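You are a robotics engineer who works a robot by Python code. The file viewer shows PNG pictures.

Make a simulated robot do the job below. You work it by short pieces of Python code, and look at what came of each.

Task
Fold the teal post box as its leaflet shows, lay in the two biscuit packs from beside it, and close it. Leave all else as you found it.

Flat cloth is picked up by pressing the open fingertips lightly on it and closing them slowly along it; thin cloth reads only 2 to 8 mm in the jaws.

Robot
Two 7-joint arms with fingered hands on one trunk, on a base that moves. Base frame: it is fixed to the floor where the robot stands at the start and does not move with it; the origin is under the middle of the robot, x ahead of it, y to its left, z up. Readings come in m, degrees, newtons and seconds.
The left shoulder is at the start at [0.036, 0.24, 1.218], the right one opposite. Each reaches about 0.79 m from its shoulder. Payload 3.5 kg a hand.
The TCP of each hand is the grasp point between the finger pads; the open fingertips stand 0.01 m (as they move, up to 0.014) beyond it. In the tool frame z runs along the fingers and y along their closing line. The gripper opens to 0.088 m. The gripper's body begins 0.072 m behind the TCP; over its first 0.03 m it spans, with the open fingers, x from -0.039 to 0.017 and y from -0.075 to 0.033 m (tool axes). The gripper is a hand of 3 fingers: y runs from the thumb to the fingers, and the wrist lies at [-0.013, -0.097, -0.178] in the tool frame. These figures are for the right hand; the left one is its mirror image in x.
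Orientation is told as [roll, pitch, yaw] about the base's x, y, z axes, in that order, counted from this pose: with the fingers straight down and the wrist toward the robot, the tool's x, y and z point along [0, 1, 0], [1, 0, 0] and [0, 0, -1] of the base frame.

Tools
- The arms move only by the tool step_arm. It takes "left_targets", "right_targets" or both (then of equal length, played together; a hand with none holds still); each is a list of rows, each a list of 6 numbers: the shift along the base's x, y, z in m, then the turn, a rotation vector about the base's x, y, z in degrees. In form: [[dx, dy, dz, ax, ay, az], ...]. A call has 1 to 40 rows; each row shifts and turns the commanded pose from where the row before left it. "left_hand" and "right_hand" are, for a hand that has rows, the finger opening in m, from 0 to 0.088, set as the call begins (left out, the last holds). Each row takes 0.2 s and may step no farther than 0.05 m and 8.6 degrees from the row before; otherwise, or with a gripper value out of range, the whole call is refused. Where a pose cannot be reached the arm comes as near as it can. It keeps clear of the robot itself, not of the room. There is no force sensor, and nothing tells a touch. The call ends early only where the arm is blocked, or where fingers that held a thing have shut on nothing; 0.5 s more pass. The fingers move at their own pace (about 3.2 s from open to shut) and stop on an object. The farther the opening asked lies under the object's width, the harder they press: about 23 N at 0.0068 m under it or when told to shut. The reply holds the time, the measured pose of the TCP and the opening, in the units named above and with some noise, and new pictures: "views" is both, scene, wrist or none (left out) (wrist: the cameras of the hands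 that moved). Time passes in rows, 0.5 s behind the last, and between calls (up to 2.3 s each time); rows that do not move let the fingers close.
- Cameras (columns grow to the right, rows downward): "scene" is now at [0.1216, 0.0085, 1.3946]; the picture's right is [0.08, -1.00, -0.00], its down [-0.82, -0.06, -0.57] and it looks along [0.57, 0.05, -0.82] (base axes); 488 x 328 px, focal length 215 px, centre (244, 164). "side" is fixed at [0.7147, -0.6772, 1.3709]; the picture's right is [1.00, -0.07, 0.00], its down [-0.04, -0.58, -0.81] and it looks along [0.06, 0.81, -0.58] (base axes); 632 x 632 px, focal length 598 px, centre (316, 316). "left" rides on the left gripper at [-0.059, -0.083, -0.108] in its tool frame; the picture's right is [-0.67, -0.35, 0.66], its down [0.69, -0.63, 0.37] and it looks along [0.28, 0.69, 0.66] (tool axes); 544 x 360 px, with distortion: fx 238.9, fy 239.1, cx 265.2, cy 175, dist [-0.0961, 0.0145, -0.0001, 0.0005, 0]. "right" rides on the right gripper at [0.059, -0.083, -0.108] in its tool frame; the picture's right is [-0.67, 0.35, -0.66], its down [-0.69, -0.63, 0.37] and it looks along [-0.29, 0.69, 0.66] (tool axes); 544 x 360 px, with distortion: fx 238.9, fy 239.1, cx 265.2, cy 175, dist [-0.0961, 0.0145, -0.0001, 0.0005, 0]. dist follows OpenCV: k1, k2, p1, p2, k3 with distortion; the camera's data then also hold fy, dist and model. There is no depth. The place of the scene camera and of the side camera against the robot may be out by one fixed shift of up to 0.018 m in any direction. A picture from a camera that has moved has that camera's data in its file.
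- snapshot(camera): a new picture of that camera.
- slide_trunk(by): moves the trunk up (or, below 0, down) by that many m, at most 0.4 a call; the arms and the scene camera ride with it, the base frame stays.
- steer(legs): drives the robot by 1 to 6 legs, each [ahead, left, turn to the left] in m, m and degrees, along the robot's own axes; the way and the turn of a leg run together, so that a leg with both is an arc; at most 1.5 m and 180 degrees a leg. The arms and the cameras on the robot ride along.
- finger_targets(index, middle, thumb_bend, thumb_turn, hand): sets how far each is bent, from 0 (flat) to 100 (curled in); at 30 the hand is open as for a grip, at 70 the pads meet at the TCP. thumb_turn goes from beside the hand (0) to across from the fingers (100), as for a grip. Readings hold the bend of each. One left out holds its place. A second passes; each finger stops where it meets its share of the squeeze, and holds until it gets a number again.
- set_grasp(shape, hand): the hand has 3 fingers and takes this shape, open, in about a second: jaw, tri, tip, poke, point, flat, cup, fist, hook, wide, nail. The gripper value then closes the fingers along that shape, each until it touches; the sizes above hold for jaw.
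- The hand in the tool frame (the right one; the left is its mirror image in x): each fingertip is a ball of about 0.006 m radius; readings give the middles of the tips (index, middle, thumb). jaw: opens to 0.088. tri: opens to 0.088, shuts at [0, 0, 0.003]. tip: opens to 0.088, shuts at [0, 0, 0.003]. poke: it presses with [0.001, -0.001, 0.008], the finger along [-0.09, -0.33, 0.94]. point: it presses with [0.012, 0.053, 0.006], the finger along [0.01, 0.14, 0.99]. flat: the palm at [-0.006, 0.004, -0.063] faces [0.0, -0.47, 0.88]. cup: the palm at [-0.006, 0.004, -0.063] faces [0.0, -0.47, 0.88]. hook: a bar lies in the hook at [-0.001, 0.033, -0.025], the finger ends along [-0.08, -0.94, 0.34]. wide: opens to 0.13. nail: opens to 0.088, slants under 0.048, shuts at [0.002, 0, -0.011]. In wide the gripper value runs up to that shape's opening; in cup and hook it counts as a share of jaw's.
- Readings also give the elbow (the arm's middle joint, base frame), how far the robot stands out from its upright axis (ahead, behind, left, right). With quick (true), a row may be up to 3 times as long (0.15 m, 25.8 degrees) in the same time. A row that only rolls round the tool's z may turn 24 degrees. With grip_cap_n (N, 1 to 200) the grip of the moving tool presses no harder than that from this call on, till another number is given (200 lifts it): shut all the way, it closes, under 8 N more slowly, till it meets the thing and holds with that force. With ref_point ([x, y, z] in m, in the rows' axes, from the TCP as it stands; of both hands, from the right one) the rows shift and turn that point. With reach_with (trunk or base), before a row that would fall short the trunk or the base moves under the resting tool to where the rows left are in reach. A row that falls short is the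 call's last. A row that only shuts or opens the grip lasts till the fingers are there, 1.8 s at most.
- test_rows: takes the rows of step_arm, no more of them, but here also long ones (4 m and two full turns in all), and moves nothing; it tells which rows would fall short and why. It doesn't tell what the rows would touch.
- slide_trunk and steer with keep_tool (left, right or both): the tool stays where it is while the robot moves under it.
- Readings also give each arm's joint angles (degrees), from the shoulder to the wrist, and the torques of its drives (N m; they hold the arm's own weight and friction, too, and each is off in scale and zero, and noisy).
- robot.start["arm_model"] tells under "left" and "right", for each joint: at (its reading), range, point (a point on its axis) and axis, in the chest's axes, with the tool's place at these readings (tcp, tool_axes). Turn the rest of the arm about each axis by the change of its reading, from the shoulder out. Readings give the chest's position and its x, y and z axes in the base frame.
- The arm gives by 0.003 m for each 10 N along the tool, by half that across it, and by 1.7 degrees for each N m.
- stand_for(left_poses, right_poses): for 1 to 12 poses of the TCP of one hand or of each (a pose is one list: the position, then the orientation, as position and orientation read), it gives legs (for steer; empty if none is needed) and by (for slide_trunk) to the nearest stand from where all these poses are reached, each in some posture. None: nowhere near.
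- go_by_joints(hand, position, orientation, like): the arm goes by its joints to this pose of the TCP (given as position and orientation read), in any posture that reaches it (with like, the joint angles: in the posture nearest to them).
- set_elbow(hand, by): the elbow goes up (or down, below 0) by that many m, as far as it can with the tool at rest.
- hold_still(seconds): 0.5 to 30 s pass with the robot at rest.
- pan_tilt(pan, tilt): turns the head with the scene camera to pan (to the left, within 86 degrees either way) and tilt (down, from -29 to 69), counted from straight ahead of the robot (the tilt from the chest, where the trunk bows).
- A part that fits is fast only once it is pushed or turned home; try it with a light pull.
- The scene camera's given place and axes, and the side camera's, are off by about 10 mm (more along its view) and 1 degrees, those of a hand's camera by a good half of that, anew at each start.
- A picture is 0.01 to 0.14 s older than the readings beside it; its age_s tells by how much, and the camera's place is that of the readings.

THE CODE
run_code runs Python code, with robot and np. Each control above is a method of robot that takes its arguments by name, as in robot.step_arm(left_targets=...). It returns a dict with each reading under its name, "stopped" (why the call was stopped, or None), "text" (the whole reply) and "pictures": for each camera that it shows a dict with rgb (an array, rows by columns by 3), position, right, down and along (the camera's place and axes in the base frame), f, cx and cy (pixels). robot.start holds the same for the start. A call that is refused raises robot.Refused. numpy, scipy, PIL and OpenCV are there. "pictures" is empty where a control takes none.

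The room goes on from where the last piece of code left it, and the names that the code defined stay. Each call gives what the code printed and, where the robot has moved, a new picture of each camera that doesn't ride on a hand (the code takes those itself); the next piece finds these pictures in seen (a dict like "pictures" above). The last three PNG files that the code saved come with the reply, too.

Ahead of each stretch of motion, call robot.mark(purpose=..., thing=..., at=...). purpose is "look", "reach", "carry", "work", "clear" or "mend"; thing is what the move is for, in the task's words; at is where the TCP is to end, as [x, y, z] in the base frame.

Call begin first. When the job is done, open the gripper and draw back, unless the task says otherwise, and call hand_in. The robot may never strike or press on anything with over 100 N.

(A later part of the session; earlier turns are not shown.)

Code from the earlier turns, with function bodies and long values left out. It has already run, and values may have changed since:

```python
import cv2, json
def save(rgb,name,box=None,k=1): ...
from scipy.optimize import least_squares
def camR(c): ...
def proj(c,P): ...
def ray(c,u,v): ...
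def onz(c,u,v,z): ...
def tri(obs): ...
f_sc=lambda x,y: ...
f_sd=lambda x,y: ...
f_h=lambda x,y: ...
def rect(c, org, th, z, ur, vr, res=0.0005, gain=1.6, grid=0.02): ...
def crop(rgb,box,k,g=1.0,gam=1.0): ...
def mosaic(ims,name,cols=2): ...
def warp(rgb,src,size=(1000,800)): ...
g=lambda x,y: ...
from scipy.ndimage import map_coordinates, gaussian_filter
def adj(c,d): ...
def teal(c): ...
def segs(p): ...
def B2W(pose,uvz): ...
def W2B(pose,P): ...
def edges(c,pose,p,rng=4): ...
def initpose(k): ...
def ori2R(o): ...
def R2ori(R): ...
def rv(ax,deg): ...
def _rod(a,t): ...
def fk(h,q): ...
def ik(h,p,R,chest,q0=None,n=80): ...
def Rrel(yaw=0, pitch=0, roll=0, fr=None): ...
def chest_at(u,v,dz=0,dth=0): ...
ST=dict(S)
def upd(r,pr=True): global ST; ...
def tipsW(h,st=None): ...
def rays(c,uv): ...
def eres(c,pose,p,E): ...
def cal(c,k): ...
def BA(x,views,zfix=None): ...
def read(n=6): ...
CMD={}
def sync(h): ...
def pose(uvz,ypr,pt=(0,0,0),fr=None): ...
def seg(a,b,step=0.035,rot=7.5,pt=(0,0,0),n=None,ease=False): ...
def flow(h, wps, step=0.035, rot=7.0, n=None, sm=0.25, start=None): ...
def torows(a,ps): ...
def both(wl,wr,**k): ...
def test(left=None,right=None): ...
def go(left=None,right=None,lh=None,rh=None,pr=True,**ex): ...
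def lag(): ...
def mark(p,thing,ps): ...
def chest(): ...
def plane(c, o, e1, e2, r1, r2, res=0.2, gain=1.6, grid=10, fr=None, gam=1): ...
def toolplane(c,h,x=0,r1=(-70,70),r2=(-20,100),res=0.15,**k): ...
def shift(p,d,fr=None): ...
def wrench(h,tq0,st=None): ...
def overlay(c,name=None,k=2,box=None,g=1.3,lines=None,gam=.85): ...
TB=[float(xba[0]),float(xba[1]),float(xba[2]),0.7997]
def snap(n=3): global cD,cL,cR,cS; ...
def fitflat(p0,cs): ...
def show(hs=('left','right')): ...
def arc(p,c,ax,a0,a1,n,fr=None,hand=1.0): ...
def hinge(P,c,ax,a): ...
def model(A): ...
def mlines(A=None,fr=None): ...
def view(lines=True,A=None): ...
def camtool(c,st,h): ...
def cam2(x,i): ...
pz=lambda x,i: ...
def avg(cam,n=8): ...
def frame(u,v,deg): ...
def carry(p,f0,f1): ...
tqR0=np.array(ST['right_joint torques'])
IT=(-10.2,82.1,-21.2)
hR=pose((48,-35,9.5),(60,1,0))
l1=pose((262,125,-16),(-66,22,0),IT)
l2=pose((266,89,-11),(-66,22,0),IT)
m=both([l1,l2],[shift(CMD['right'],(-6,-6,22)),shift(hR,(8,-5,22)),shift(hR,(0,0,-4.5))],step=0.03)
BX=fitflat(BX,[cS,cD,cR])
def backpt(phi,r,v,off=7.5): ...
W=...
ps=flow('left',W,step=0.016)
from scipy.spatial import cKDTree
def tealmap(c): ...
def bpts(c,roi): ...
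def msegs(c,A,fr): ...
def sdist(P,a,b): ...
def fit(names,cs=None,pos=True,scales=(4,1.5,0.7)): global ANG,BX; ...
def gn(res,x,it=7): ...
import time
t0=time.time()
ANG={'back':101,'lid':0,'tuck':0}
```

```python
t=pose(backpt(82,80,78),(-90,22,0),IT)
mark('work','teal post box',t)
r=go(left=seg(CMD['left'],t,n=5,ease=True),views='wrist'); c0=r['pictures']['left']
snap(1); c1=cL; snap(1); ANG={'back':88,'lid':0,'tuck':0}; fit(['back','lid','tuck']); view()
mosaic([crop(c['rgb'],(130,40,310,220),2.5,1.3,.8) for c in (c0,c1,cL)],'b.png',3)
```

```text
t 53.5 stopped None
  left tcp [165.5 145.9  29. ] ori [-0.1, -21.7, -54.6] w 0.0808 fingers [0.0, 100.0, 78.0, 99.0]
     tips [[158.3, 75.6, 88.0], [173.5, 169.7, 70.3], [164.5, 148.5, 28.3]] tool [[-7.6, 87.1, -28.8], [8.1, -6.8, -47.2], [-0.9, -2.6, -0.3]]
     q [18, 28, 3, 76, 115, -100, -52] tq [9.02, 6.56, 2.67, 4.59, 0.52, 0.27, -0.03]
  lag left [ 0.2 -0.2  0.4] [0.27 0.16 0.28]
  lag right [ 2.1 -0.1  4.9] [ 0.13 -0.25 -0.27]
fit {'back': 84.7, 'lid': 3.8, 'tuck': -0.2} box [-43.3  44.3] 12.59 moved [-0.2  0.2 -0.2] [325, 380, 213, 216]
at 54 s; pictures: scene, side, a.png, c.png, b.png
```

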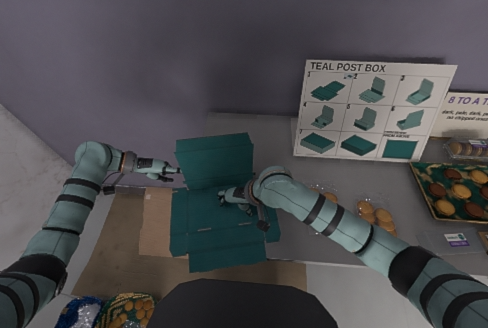

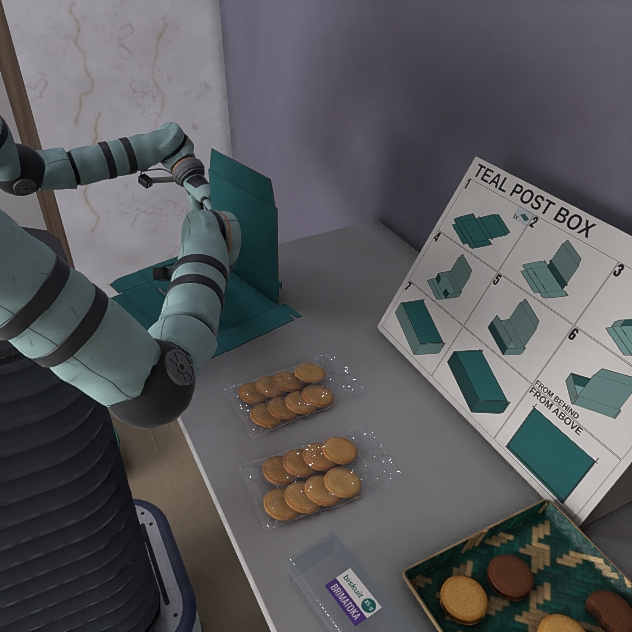

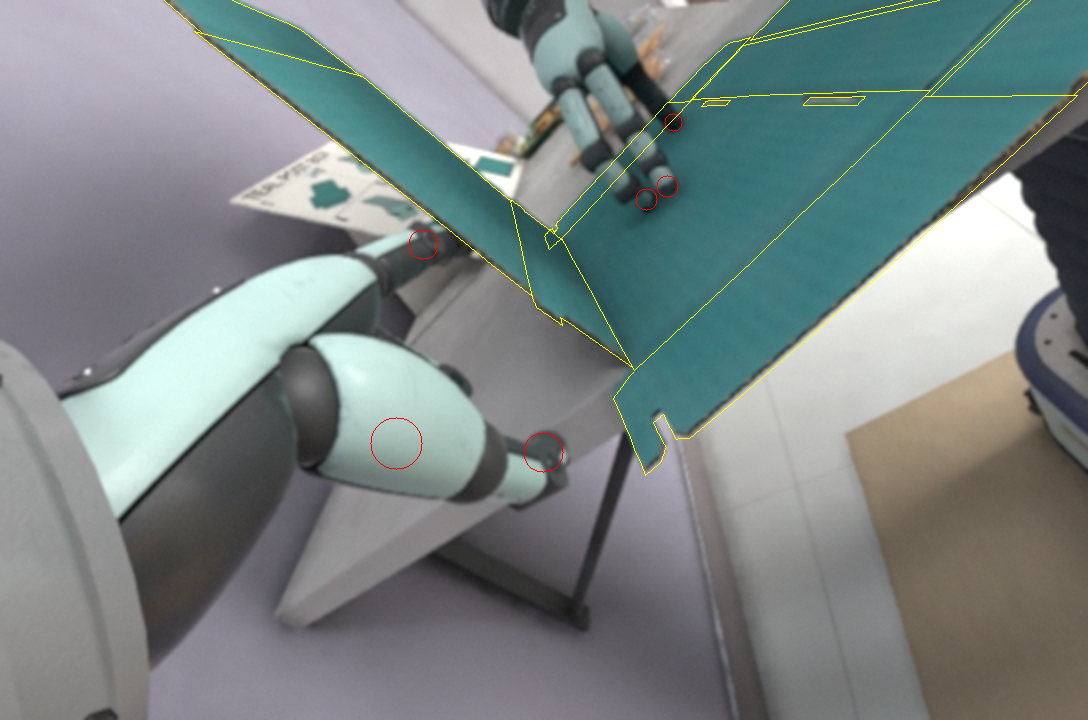

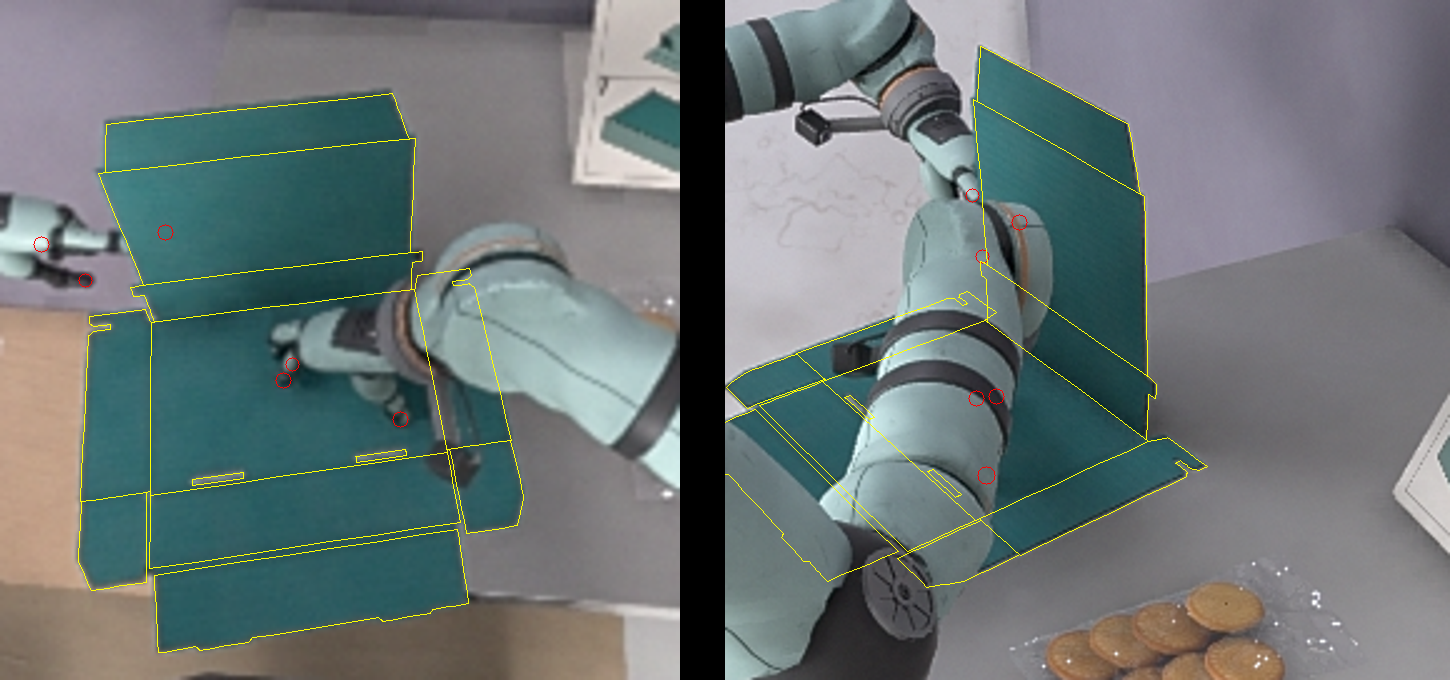

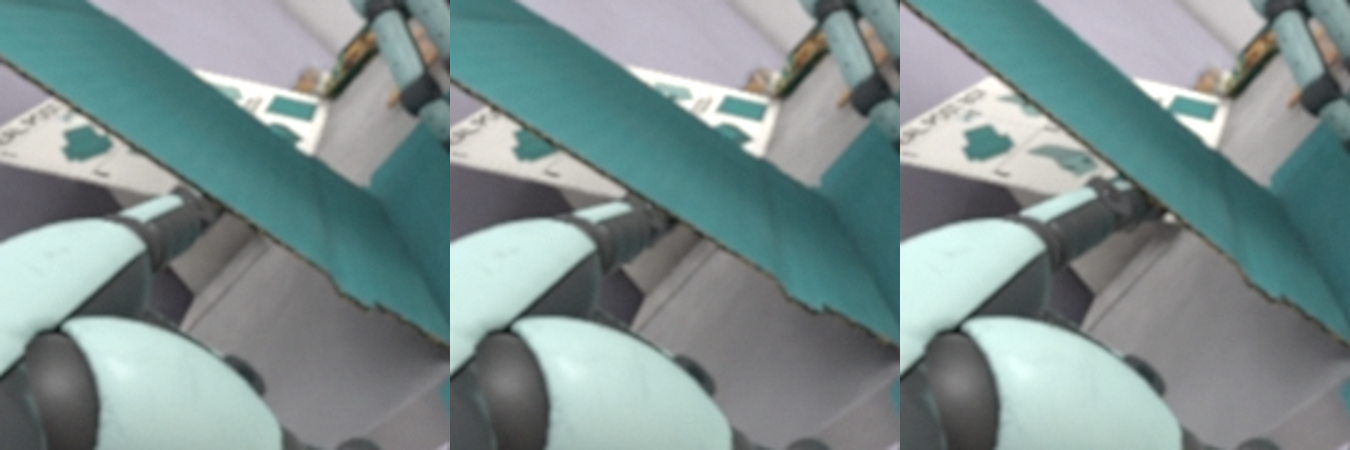

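```python
t=pose(backpt(56,84,78),(-86,22,0),IT)
mark('work','teal post box',t)
r=go(left=flow('left',[pose(backpt(69,82,78),(-88,22,0),IT),t],n=6),views='wrist'); c0=r['pictures']['left']
snap(1); c1=cL; snap(1); ANG={'back':65,'lid':-3,'tuck':0}; fit(['back','lid','tuck'],scales=(8,3,1)); view()
mosaic([crop(c['rgb'],(130,40,310,220),2.5,1.3,.8) for c in (c0,c1,cL)],'b.png',3)
```

```text
t 55.9 stopped None
  left tcp [194.7 146.6  16. ] ori [-0.2, -21.9, -51.1] w 0.0723 fingers [0.0, 100.0, 78.0, 99.0]
     tips [[189.9, 79.2, 66.0], [201.2, 171.0, 57.2], [193.6, 149.1, 15.3]] tool [[-9.5, 80.7, -21.4], [8.1, -6.8, -47.2], [-0.9, -2.6, -0.3]]
     q [23, 26, 4, 67, 112, -97, -56] tq [9.88, 6.17, 2.44, 4.54, 0.47, 0.31, 0.06]
  lag left [-0.4 -0.2  0.2] [ 0.04  0.21 -0.05]
  lag right [ 2.1 -0.1  4.9] [ 0.13 -0.25 -0.27]
fit {'back': 56.8, 'lid': 3.3, 'tuck': -0.5} box [-43.1  44.6] 12.64 moved [0.3 0.3 0. ] [298, 405, 228, 207]
at 56 s; pictures: scene, side, a.png, c.png, b.png
```

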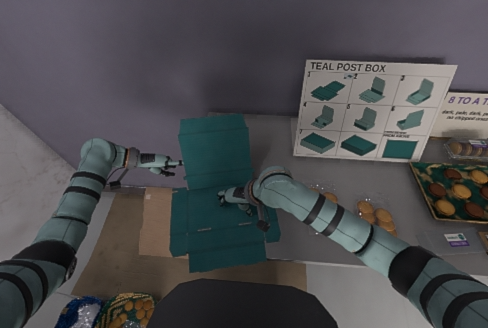

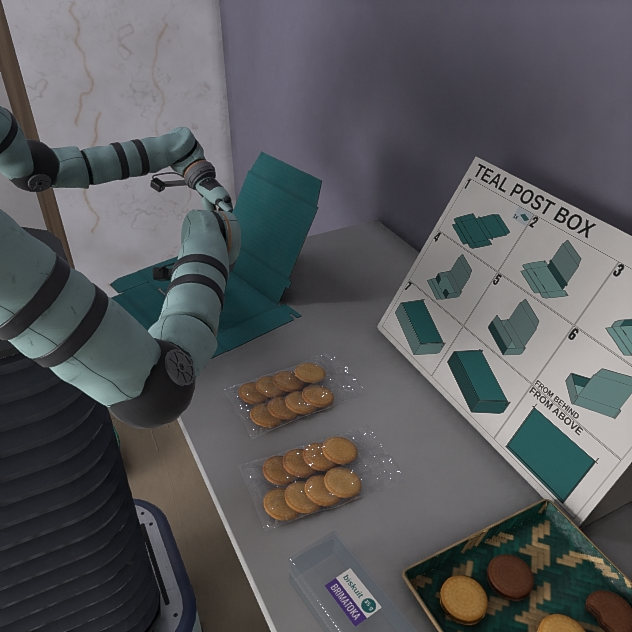

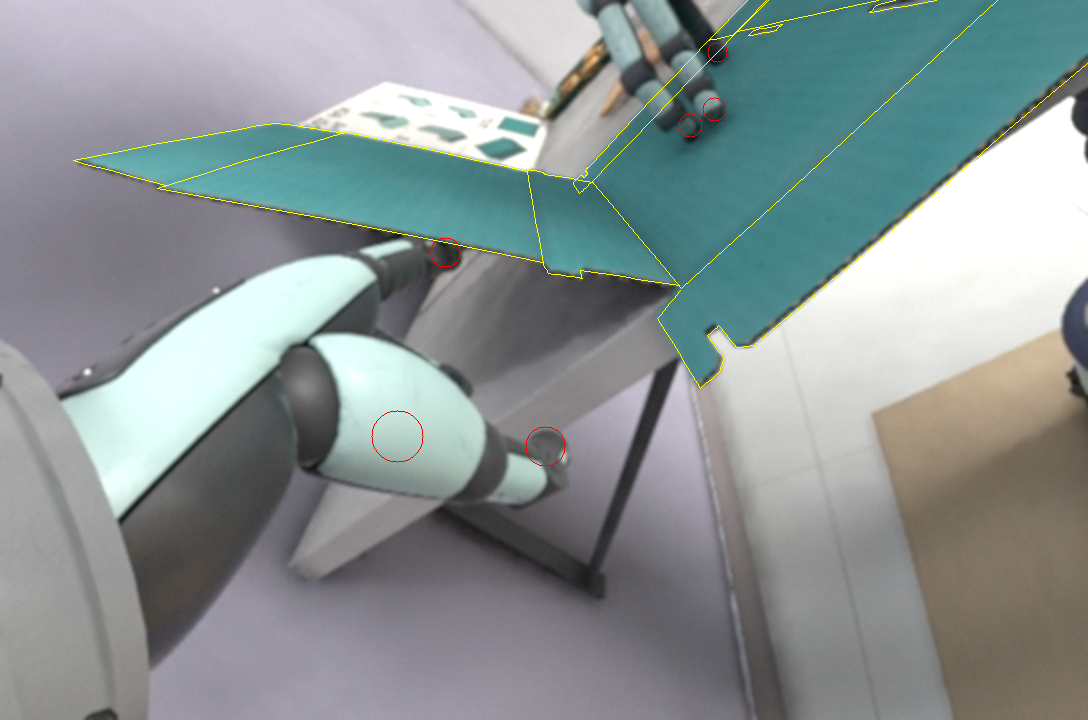

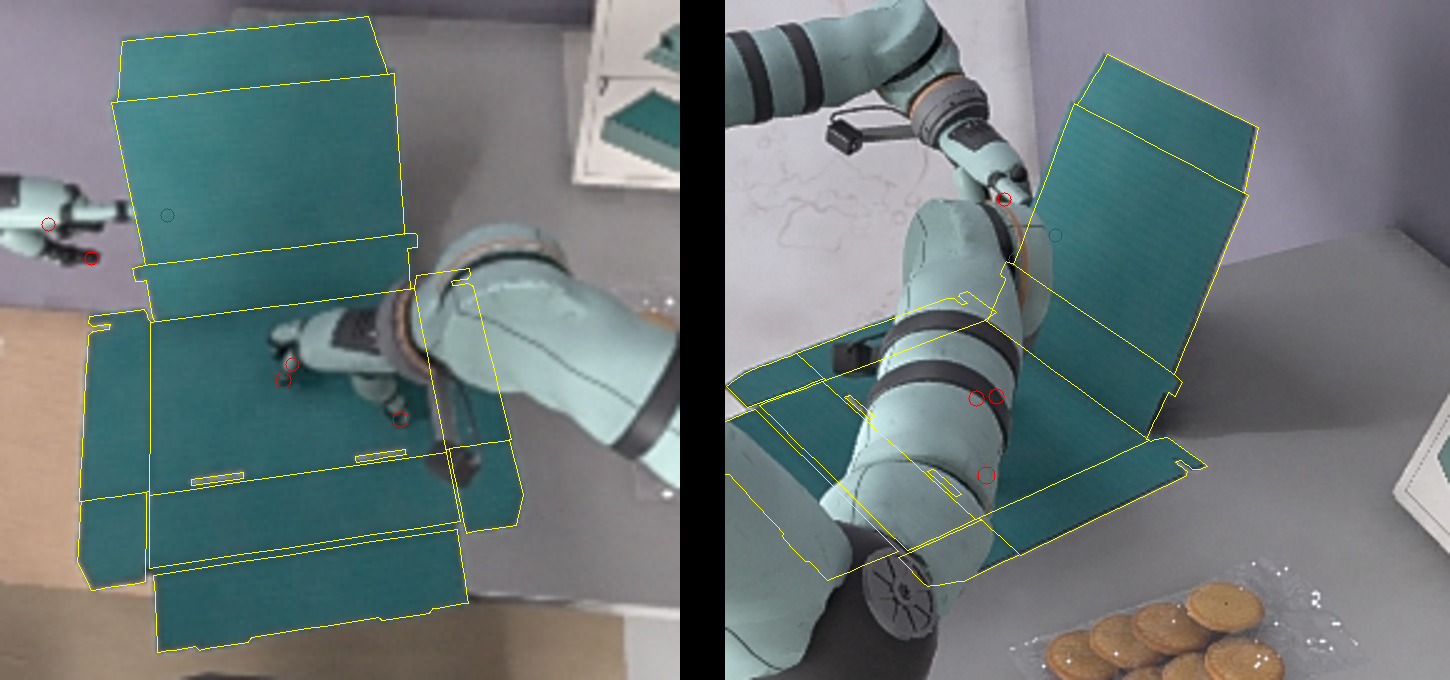

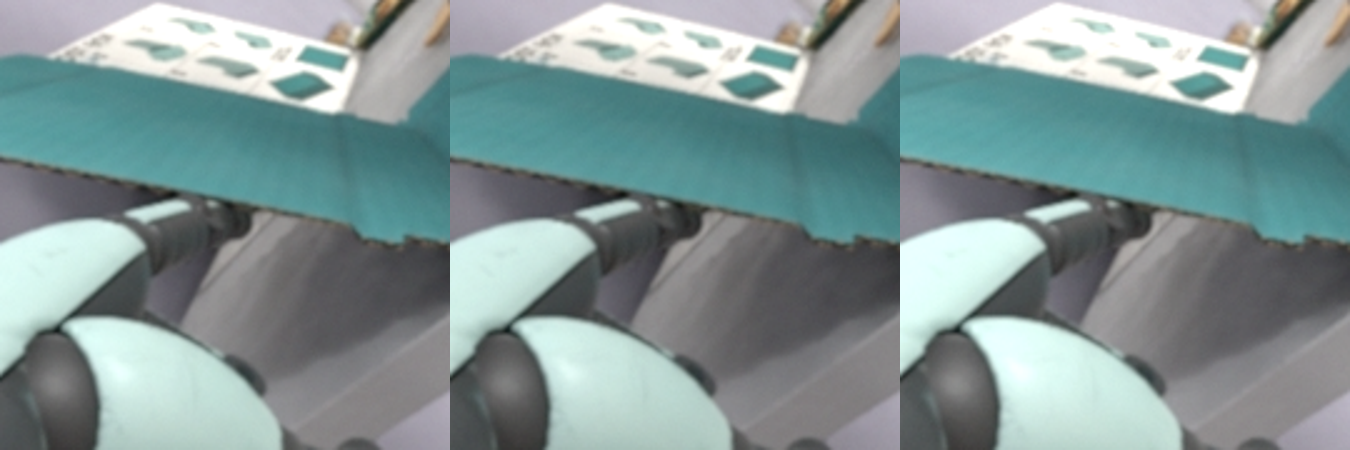

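```python
W=[pose(backpt(40,88,84),(-84,22,0),IT),pose((212,112,38),(-80,22,0),IT),pose((175,165,15),(-82,22,0),IT),pose((110,174,-14),(-86,24,0),IT),pose((95,141,-13),(-88,26,0),IT)]
ps=flow('left',W,step=0.024); test(left=ps)
mark('reach','teal post box',W[-1])
go(left=ps)
snap(1); ANG={'back':45,'lid':0,'tuck':0}; fit(['back','lid','tuck'],scales=(10,3,1)); view()
```

```text
12 rows: every row is in reach
left fingertips at the last pose, as now bent (base frame): [[0.535, 0.333, 0.786], [0.495, 0.415, 0.772], [0.502, 0.391, 0.73]]
t 58.7 stopped None
  left tcp [103.5 204.9 -68.4] ori [0.3, -25.6, -53.2] w 0.0723 fingers [0.0, 100.0, 78.0, 99.0]
     tips [[96.0, 141.1, -14.3], [110.5, 231.7, -28.7], [102.6, 207.3, -69.3]] tool [[-9.5, 80.7, -21.4], [8.1, -6.8, -47.2], [-0.9, -2.6, -0.3]]
     q [10, 24, 11, 63, 118, -103, -73] tq [7.23, 6.3, 2.19, 3.71, 0.55, 0.07, -0.02]
  lag left [ 0.8 -0.8 -0.4] [ 0.46 -0.16  0.01]
  lag right [ 2.  -0.1  4.9] [ 0.13 -0.25 -0.27]
fit {'back': 38.7, 'lid': 1.6, 'tuck': -1.7} box [-43.2  44.3] 12.65 moved [-0.2 -0.3  0. ] [100, 365, 218, 181]
at 59 s; pictures: scene, side, a.png, b.png, c.png
```

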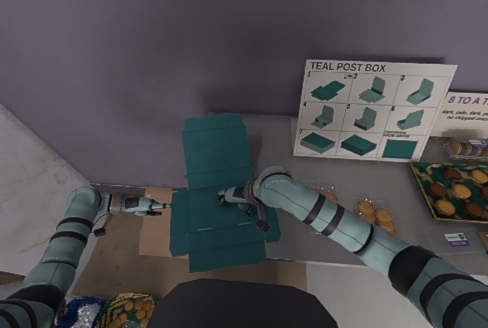

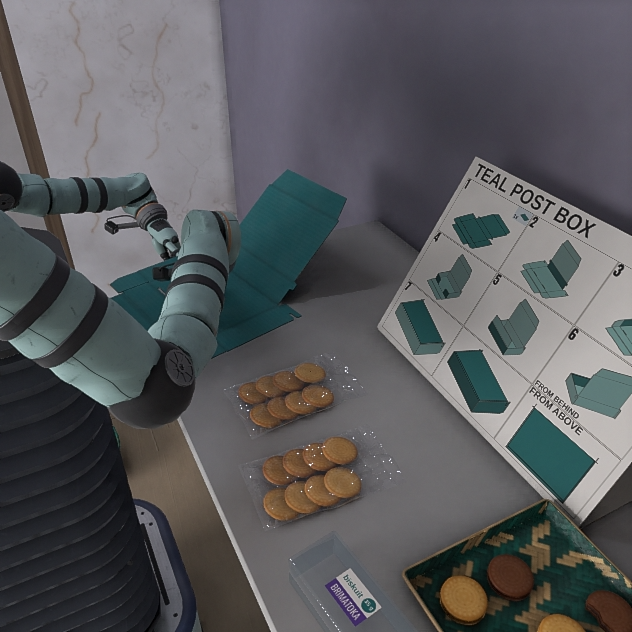

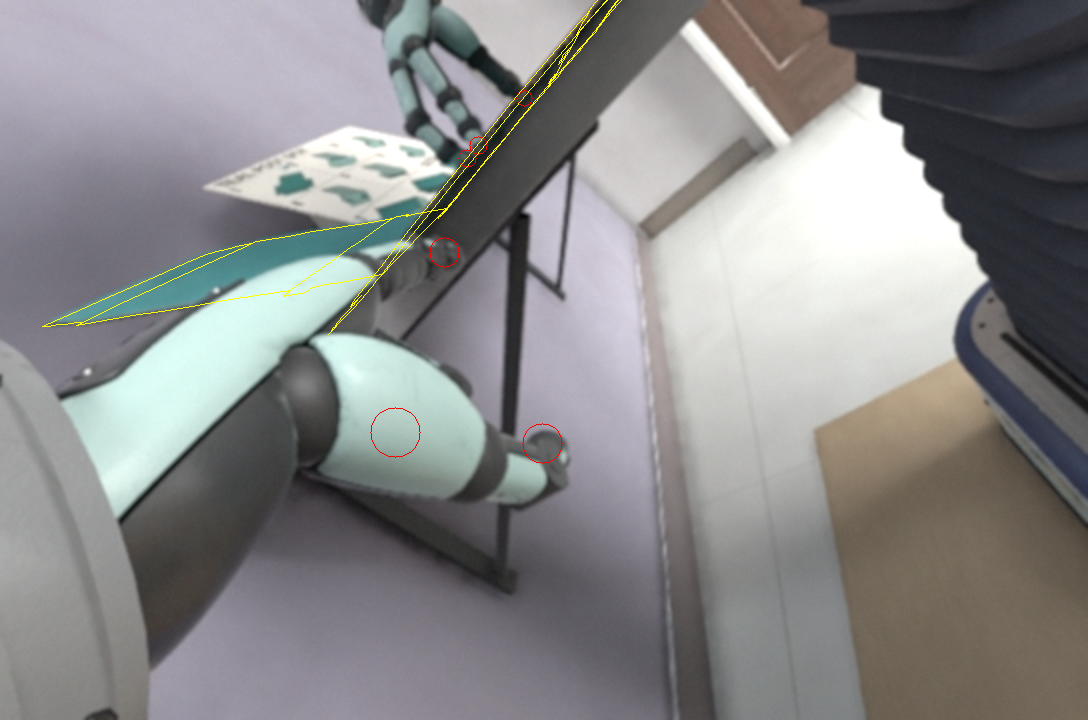

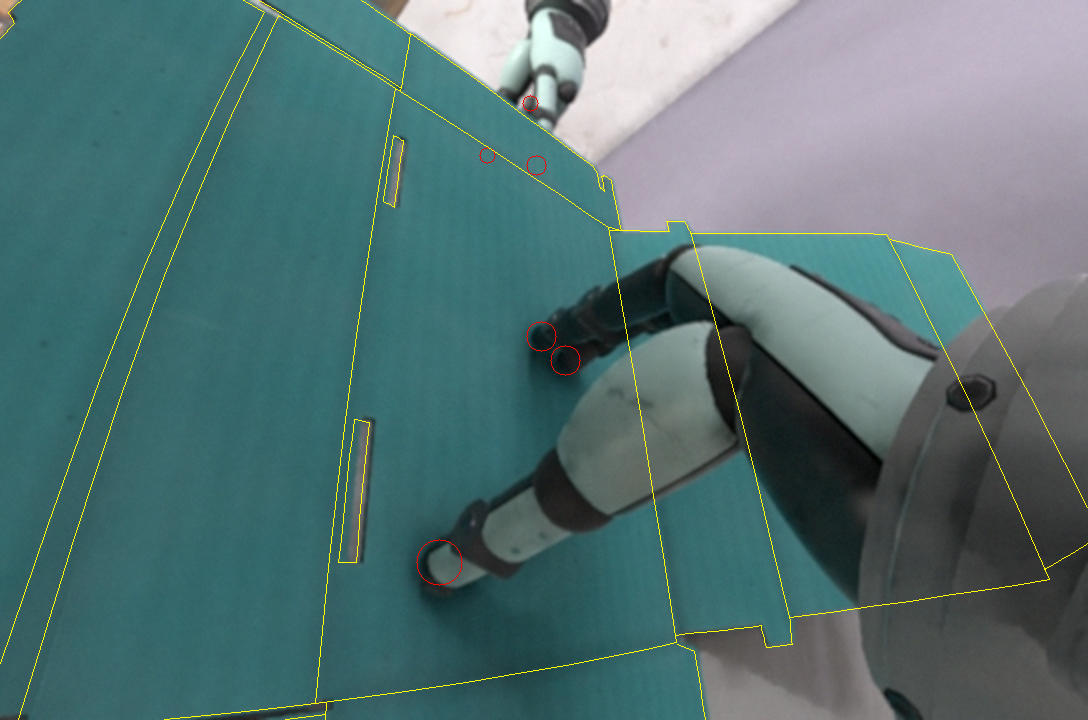

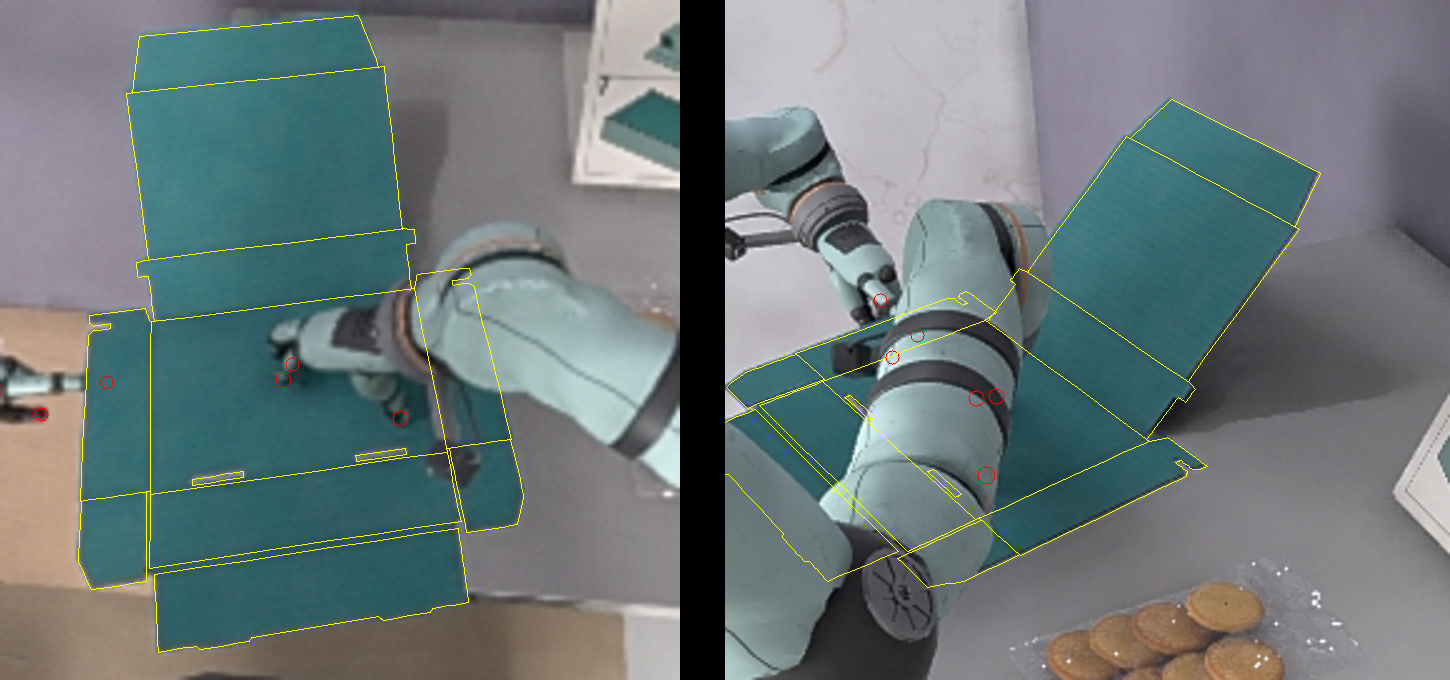

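```python
hR=pose((130,-35,9.5),(35,1,0))
ps=flow('right',[shift(CMD['right'],(3,0,22)),shift(hR,(-14,0,32)),shift(hR,(-4,0,14)),shift(hR,(0,0,-5))],step=0.02); test(right=ps)
mark('reach','teal post box',ps[-1])
go(right=ps)
snap(1); ANG={'back':2,'lid':0,'tuck':0}; fit(['back','lid'],[cR,cS,cD],scales=(6,2,1)); view()
```

```text
9 rows: every row is in reach
right fingertips at the last pose, as now bent (base frame): [[0.675, 0.251, 0.801], [0.689, 0.247, 0.802], [0.649, 0.163, 0.801]]
t 60.9 stopped None
  right tcp [129.9 -36.    9.1] ori [-0.2, -1.6, 70.0] w 0.0857 wide [32.0, 32.0, 33.0, 97.0]
     tips [[165.4, -4.8, 7.9], [174.3, -16.0, 7.3], [89.9, -63.9, 5.9]] tool [[5.1, 46.9, 2.5], [-9.1, 47.7, 3.2], [0.2, -48.9, 1.8]]
     q [39, 11, -50, 82, 44, -66, 30] tq [5.91, 0.8, 0.84, -0.67, -0.04, -0.62, 0.1]
  lag left [0.3 0.7 1. ] [ 0.36 -0.19  0.01]
  lag right [ 0.1 -1.   4.6] [ 0.31 -0.55  0.06]
fit {'back': 0.1, 'lid': -0.0, 'tuck': 0.0} box [-39.2  44. ] 13.14 moved [ 3.9 -1.2  0.5] [205, 194, 177]
at 61 s; pictures: scene, side, a.png, b.png, c.png
```

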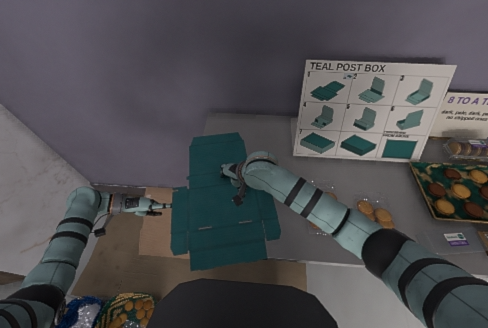

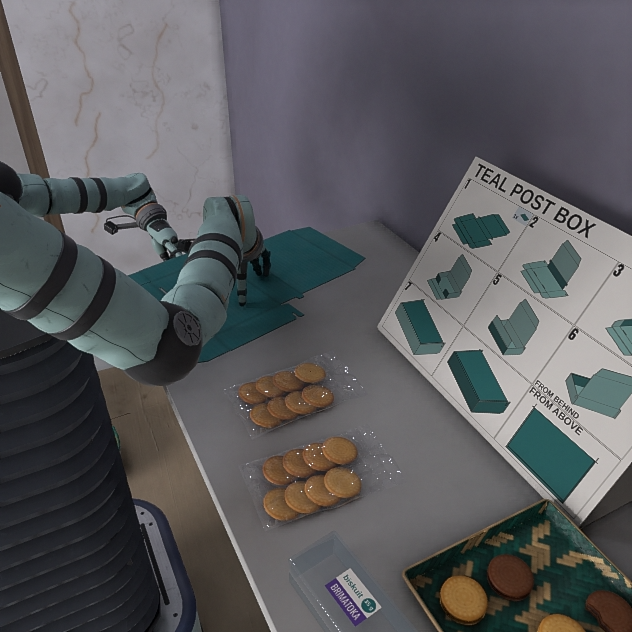

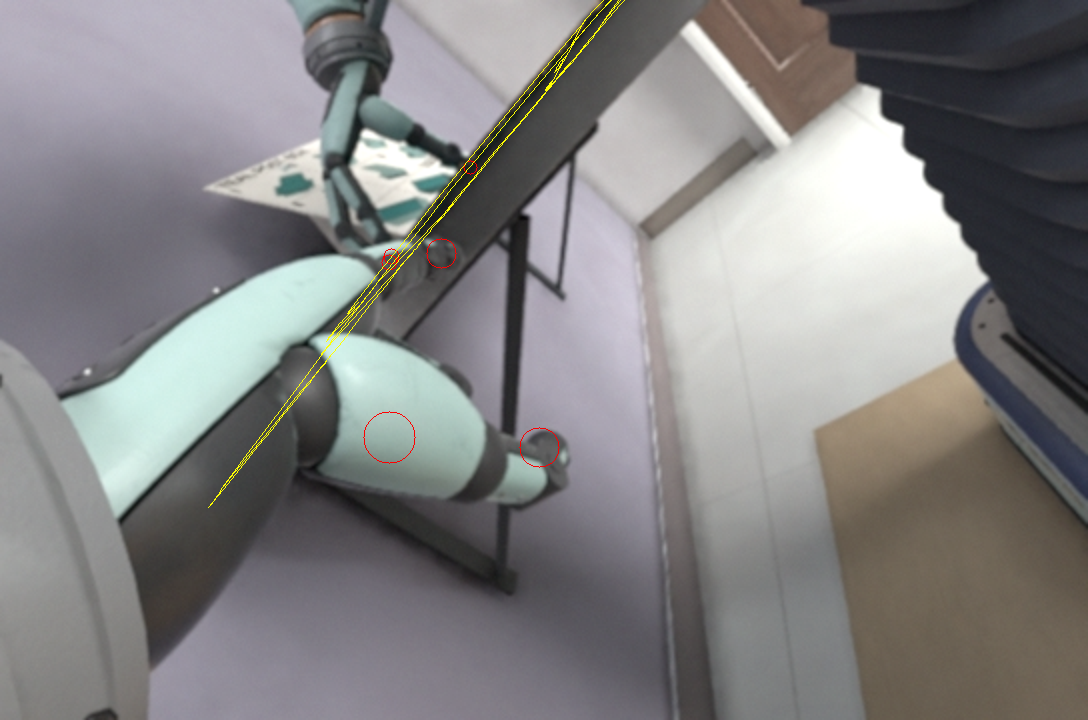

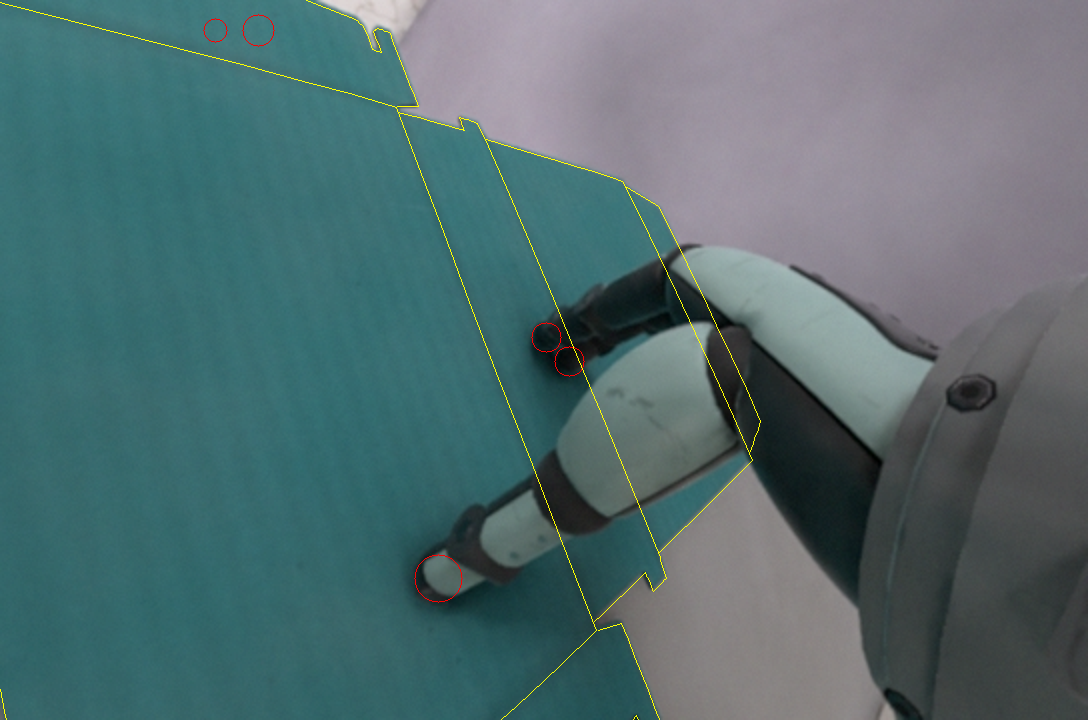

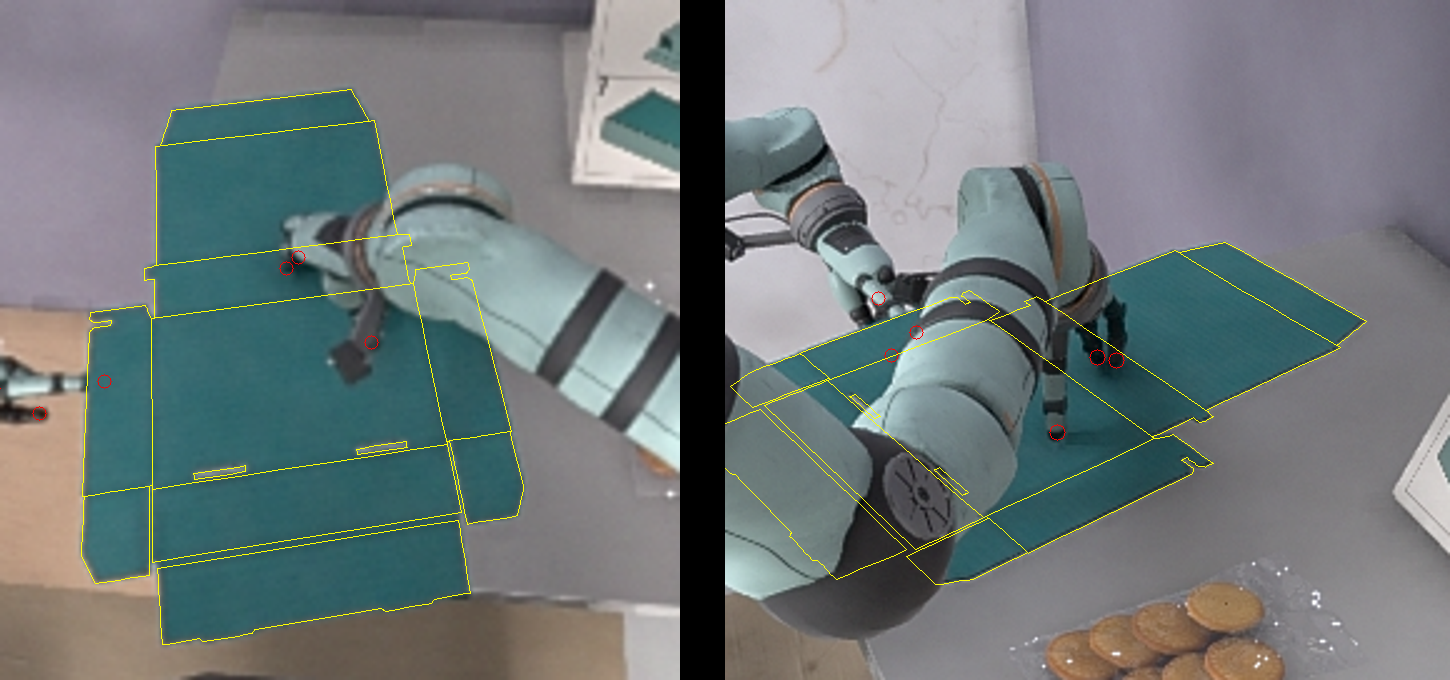

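```python
IT=(-9.5,80.7,-21.4)
def sidept(s,phi,r,u,off=7.0):
    a=np.radians(phi); return (u,s*(105+r*np.cos(a)+off*np.sin(a)),0.8+r*np.sin(a)-off*np.cos(a))
W=[pose(sidept(1,ph,35,u),(-88,p,0),IT) for ph,u,p in [(5,94,26),(25,97,24),(45,100,19),(65,102,13),(85,104,6),(105,105,-1),(128,105,-8)]]
ps=flow('left',W,step=0.012,rot=5); test(left=ps)
mark('work','teal post box',ps[-1]); tqL0=np.array(ST['left_joint torques'])
go(left=ps)
snap(1); ANG={'sideL':120}; fit(['sideL','earL'],scales=(8,3,1)); view()
```

```text
12 rows: every row is in reach
left fingertips at the last pose, as now bent (base frame): [[0.576, 0.295, 0.831], [0.54, 0.372, 0.871], [0.53, 0.369, 0.823]]
t 64.5 stopped None
  left tcp [113.  171.8  22.7] ori [0.0, 8.2, -52.4] w 0.0713 fingers [0.0, 100.0, 78.0, 99.0]
     tips [[100.2, 90.4, 30.3], [121.1, 172.1, 70.4], [112.0, 174.3, 23.4]] tool [[-15.9, 78.9, -19.0], [8.1, -6.8, -47.2], [-0.9, -2.6, -0.3]]
     q [13, 34, -8, 100, 92, -104, -24] tq [7.37, 5.29, 2.8, 4.03, 0.43, 0.32, -0.01]
  lag left [ 1.5 -0.  -0. ] [0.19 0.05 0.18]
  lag right [ 1.1 -0.6  5.4] [ 0.23 -0.49 -0.24]
fit {'sideL': 130.2, 'earL': -3.6} box [-38.5  46.3] 12.41 moved [ 1.2  2.1 -0.7] [172, 256, 175, 180]
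at 65 s; pictures: scene, side, a.png, b.png, c.png
```

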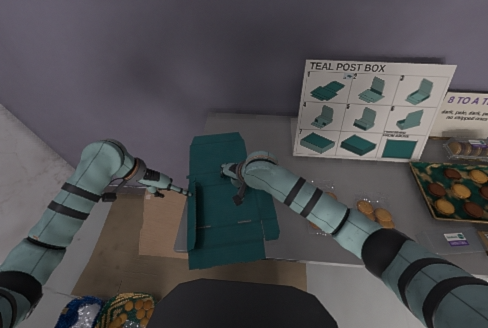

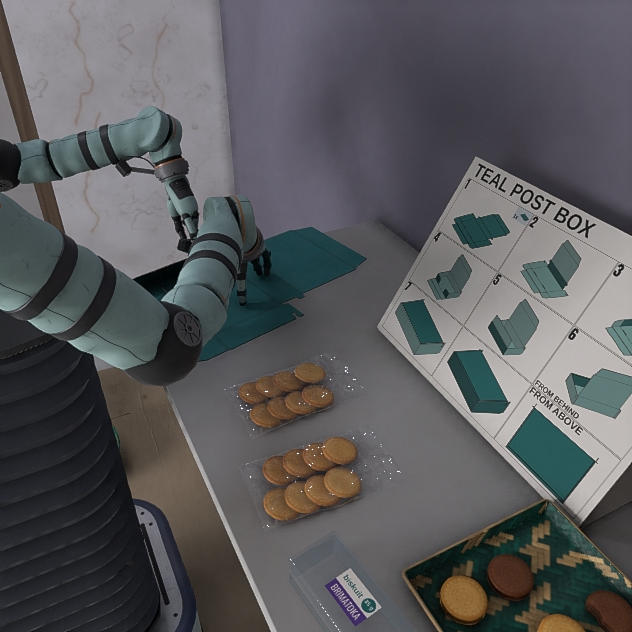

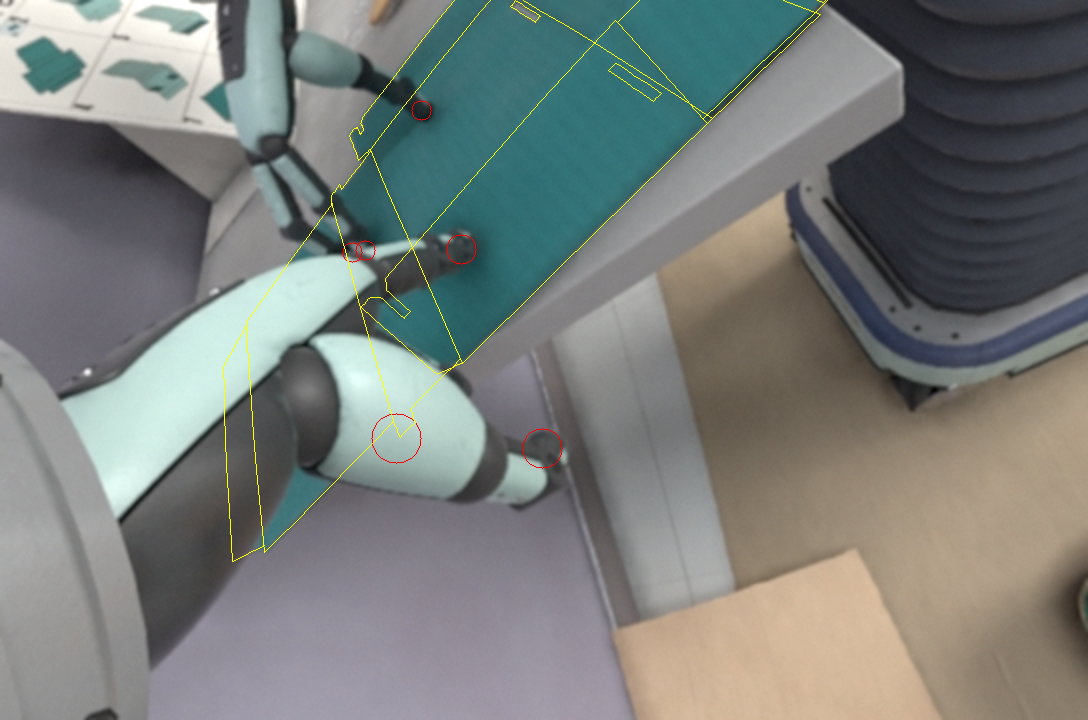

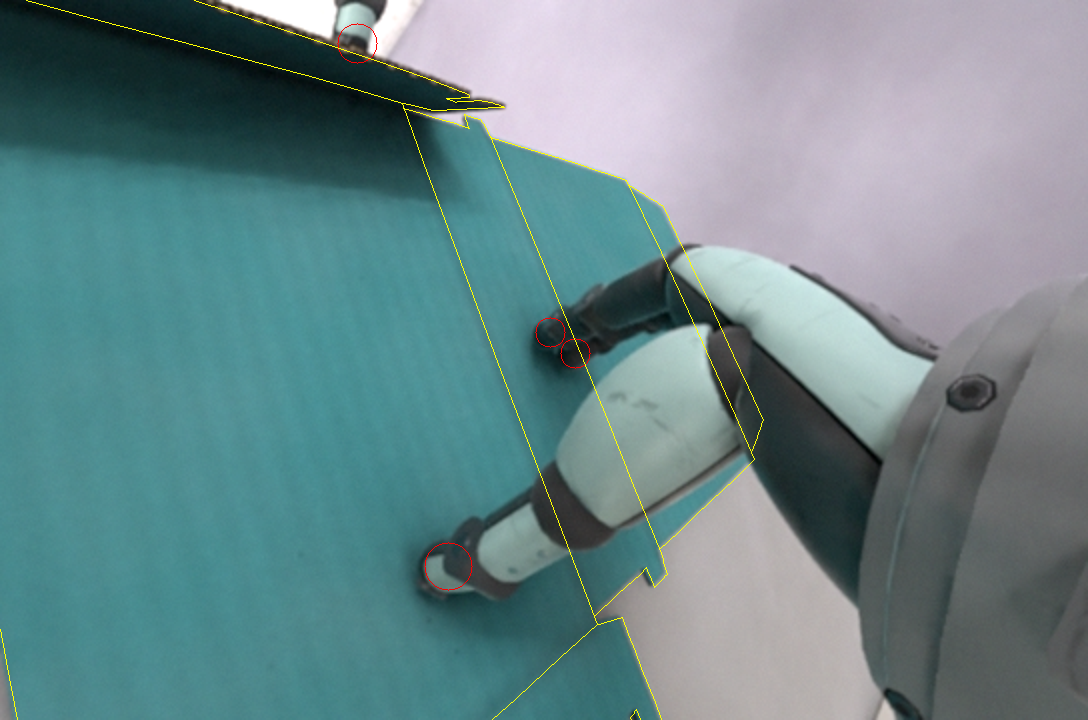

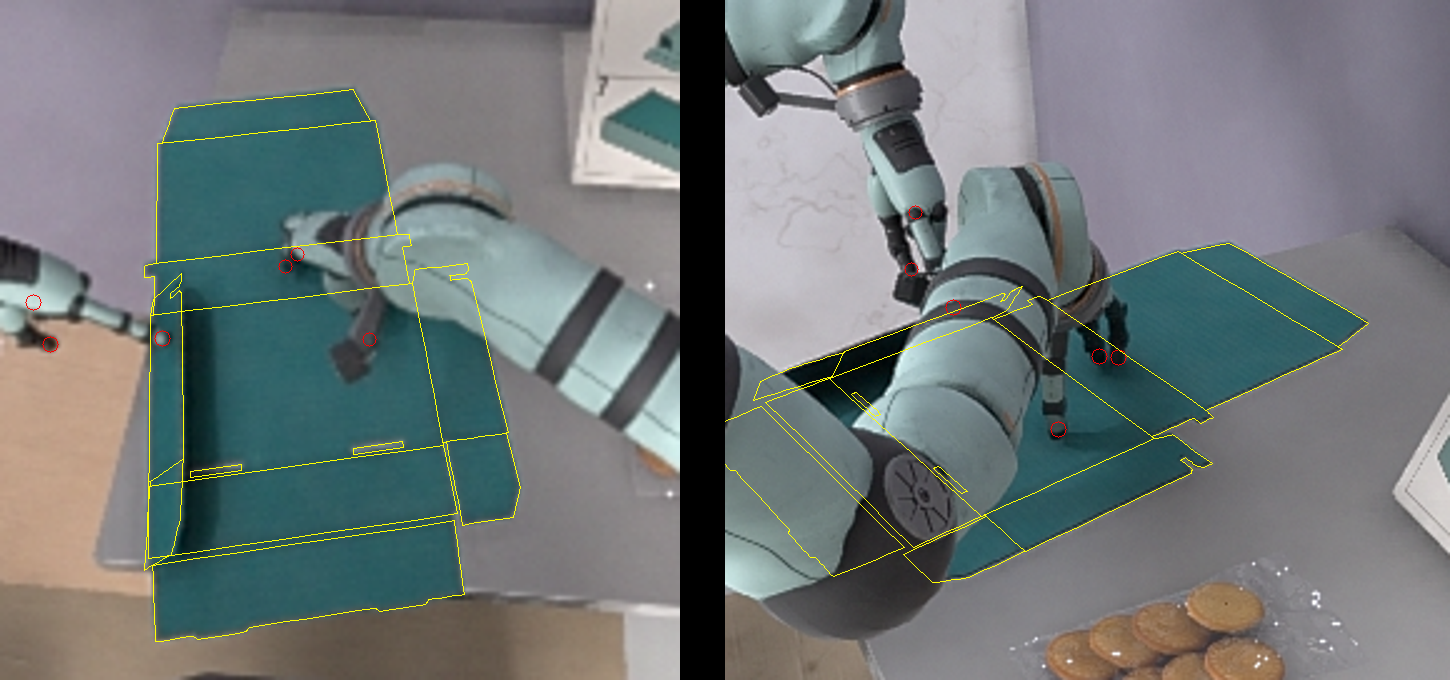

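```python
W=[pose(sidept(1,ph,35,105),(-88,p,0),IT) for ph,p in [(140,-12),(151,-15)]]
ps=flow('left',W,n=3)
W2=[pose(sidept(1,ph,r,105),(-88,p,0),IT) for ph,r,p in [(130,36,-15),(105,38,-15),(80,42,-15),(62,52,-15)]]
ps2=flow('left',W2,n=6,start=ps[-1])
mark('work','teal post box',ps[-1])
r=go(left=ps,views='both'); cL,cS,cD=cal(r['pictures']['left'],'L'),cal(r['pictures']['scene'],'sc'),cal(r['pictures']['side'],'sd'); cR=cal(avg('right',1),'R')
mark('clear','teal post box',ps2[-1])
go(left=ps2)
ANG={'sideL':150}; fit(['sideL'],scales=(6,2,1))
snap(1); ANG={'sideL':80}; fit(['sideL'],scales=(12,4,1)); view()
```

```text
t 65.7 stopped None
  left tcp [115.3 162.3  26.2] ori [0.1, 14.1, -53.0] w 0.0801 fingers [0.0, 100.0, 78.0, 99.0]
     tips [[108.8, 71.7, 32.2], [123.5, 157.7, 73.6], [114.3, 164.7, 27.1]] tool [[-10.1, 86.1, -27.8], [8.1, -6.8, -47.2], [-0.9, -2.6, -0.3]]
     q [17, 34, -13, 100, 90, -108, -17] tq [6.08, 1.28, -0.44, 3.63, 0.94, 0.13, -0.22]
  lag left [3.5 1.5 2.1] [-0.85 -0.32  0.28]
  lag right [ 1.5 -0.3  4.7] [ 0.03 -0.57 -0.24]
Traceback (most recent call last):
  File "code37", line 7, in <module>
    r=go(left=ps,views='both'); cL,cS,cD=cal(r['pictures']['left'],'L'),cal(r['pictures']['scene'],'sc'),cal(r['pictures']['side'],'sd'); cR=cal(avg('right',1),'R')
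                                                                                                             ~~~~~~~~~~~~~^^^^^^^^
KeyError: 'side'
at 66 s; pictures: scene, side
```

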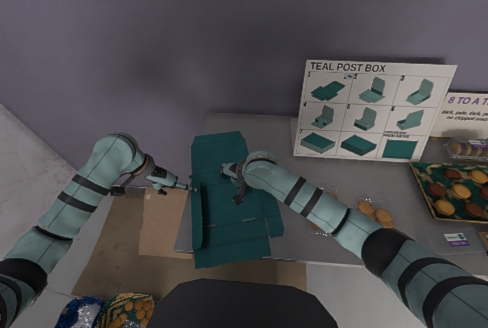

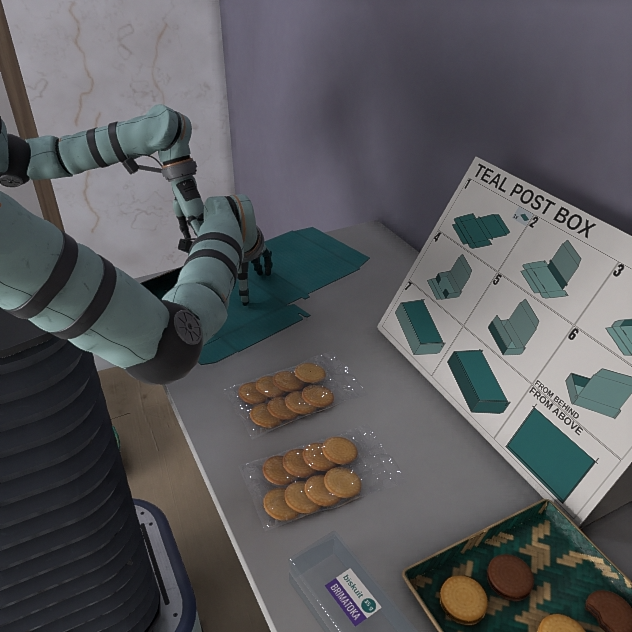

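```python
snap(1); ANG={'sideL':133}; fit(['sideL'],scales=(12,5,2,1)); print(wrench('left',tqL0)); overlay(cR,'d.png',2,lines=mlines(),g=1.6)
W2=[pose(sidept(1,ph,r,105),(-88,p,0),IT) for ph,r,p in [(120,37,-15),(100,38,-15),(80,42,-15),(62,54,-15)]]
ps2=flow('left',W2,n=6)
mark('clear','teal post box',ps2[-1])
go(left=ps2)
snap(1); ANG={'sideL':70}; fit(['sideL'],scales=(12,4,1)); view()
```

```text
fit {'sideL': 135.5} box [-31.5  34.7] 13.99 moved [  4.3 -12.9   1.6] [182, 271, 174, 165]
(array([0.2, 6.4, 5.7]), array([-0.54, -0.11,  0.31]))
t 67.4 stopped None
  left tcp [114.2 220.7  44.7] ori [-0.2, 15.0, -51.8] w 0.0718 fingers [0.0, 100.0, 78.0, 99.0]
     tips [[106.5, 138.4, 43.3], [122.6, 215.4, 92.0], [113.2, 223.1, 45.7]] tool [[-10.5, 79.6, -19.8], [8.1, -6.8, -47.2], [-0.9, -2.6, -0.3]]
     q [14, 40, -9, 103, 96, -110, -17] tq [8.61, 7.17, 3.41, 3.17, 0.25, 0.1, 0.0]
  lag left [ 2.4  1.  -0.7] [-0.05  0.19 -0.02]
  lag right [1.7 0.1 4.9] [ 0.09 -0.49  0.16]
fit {'sideL': 71.8} box [-31.8  34.8] 13.77 moved [-0.2  0.2 -0.2] [178, 234, 179, 190]
at 68 s; pictures: scene, side, a.png, b.png, c.png
```

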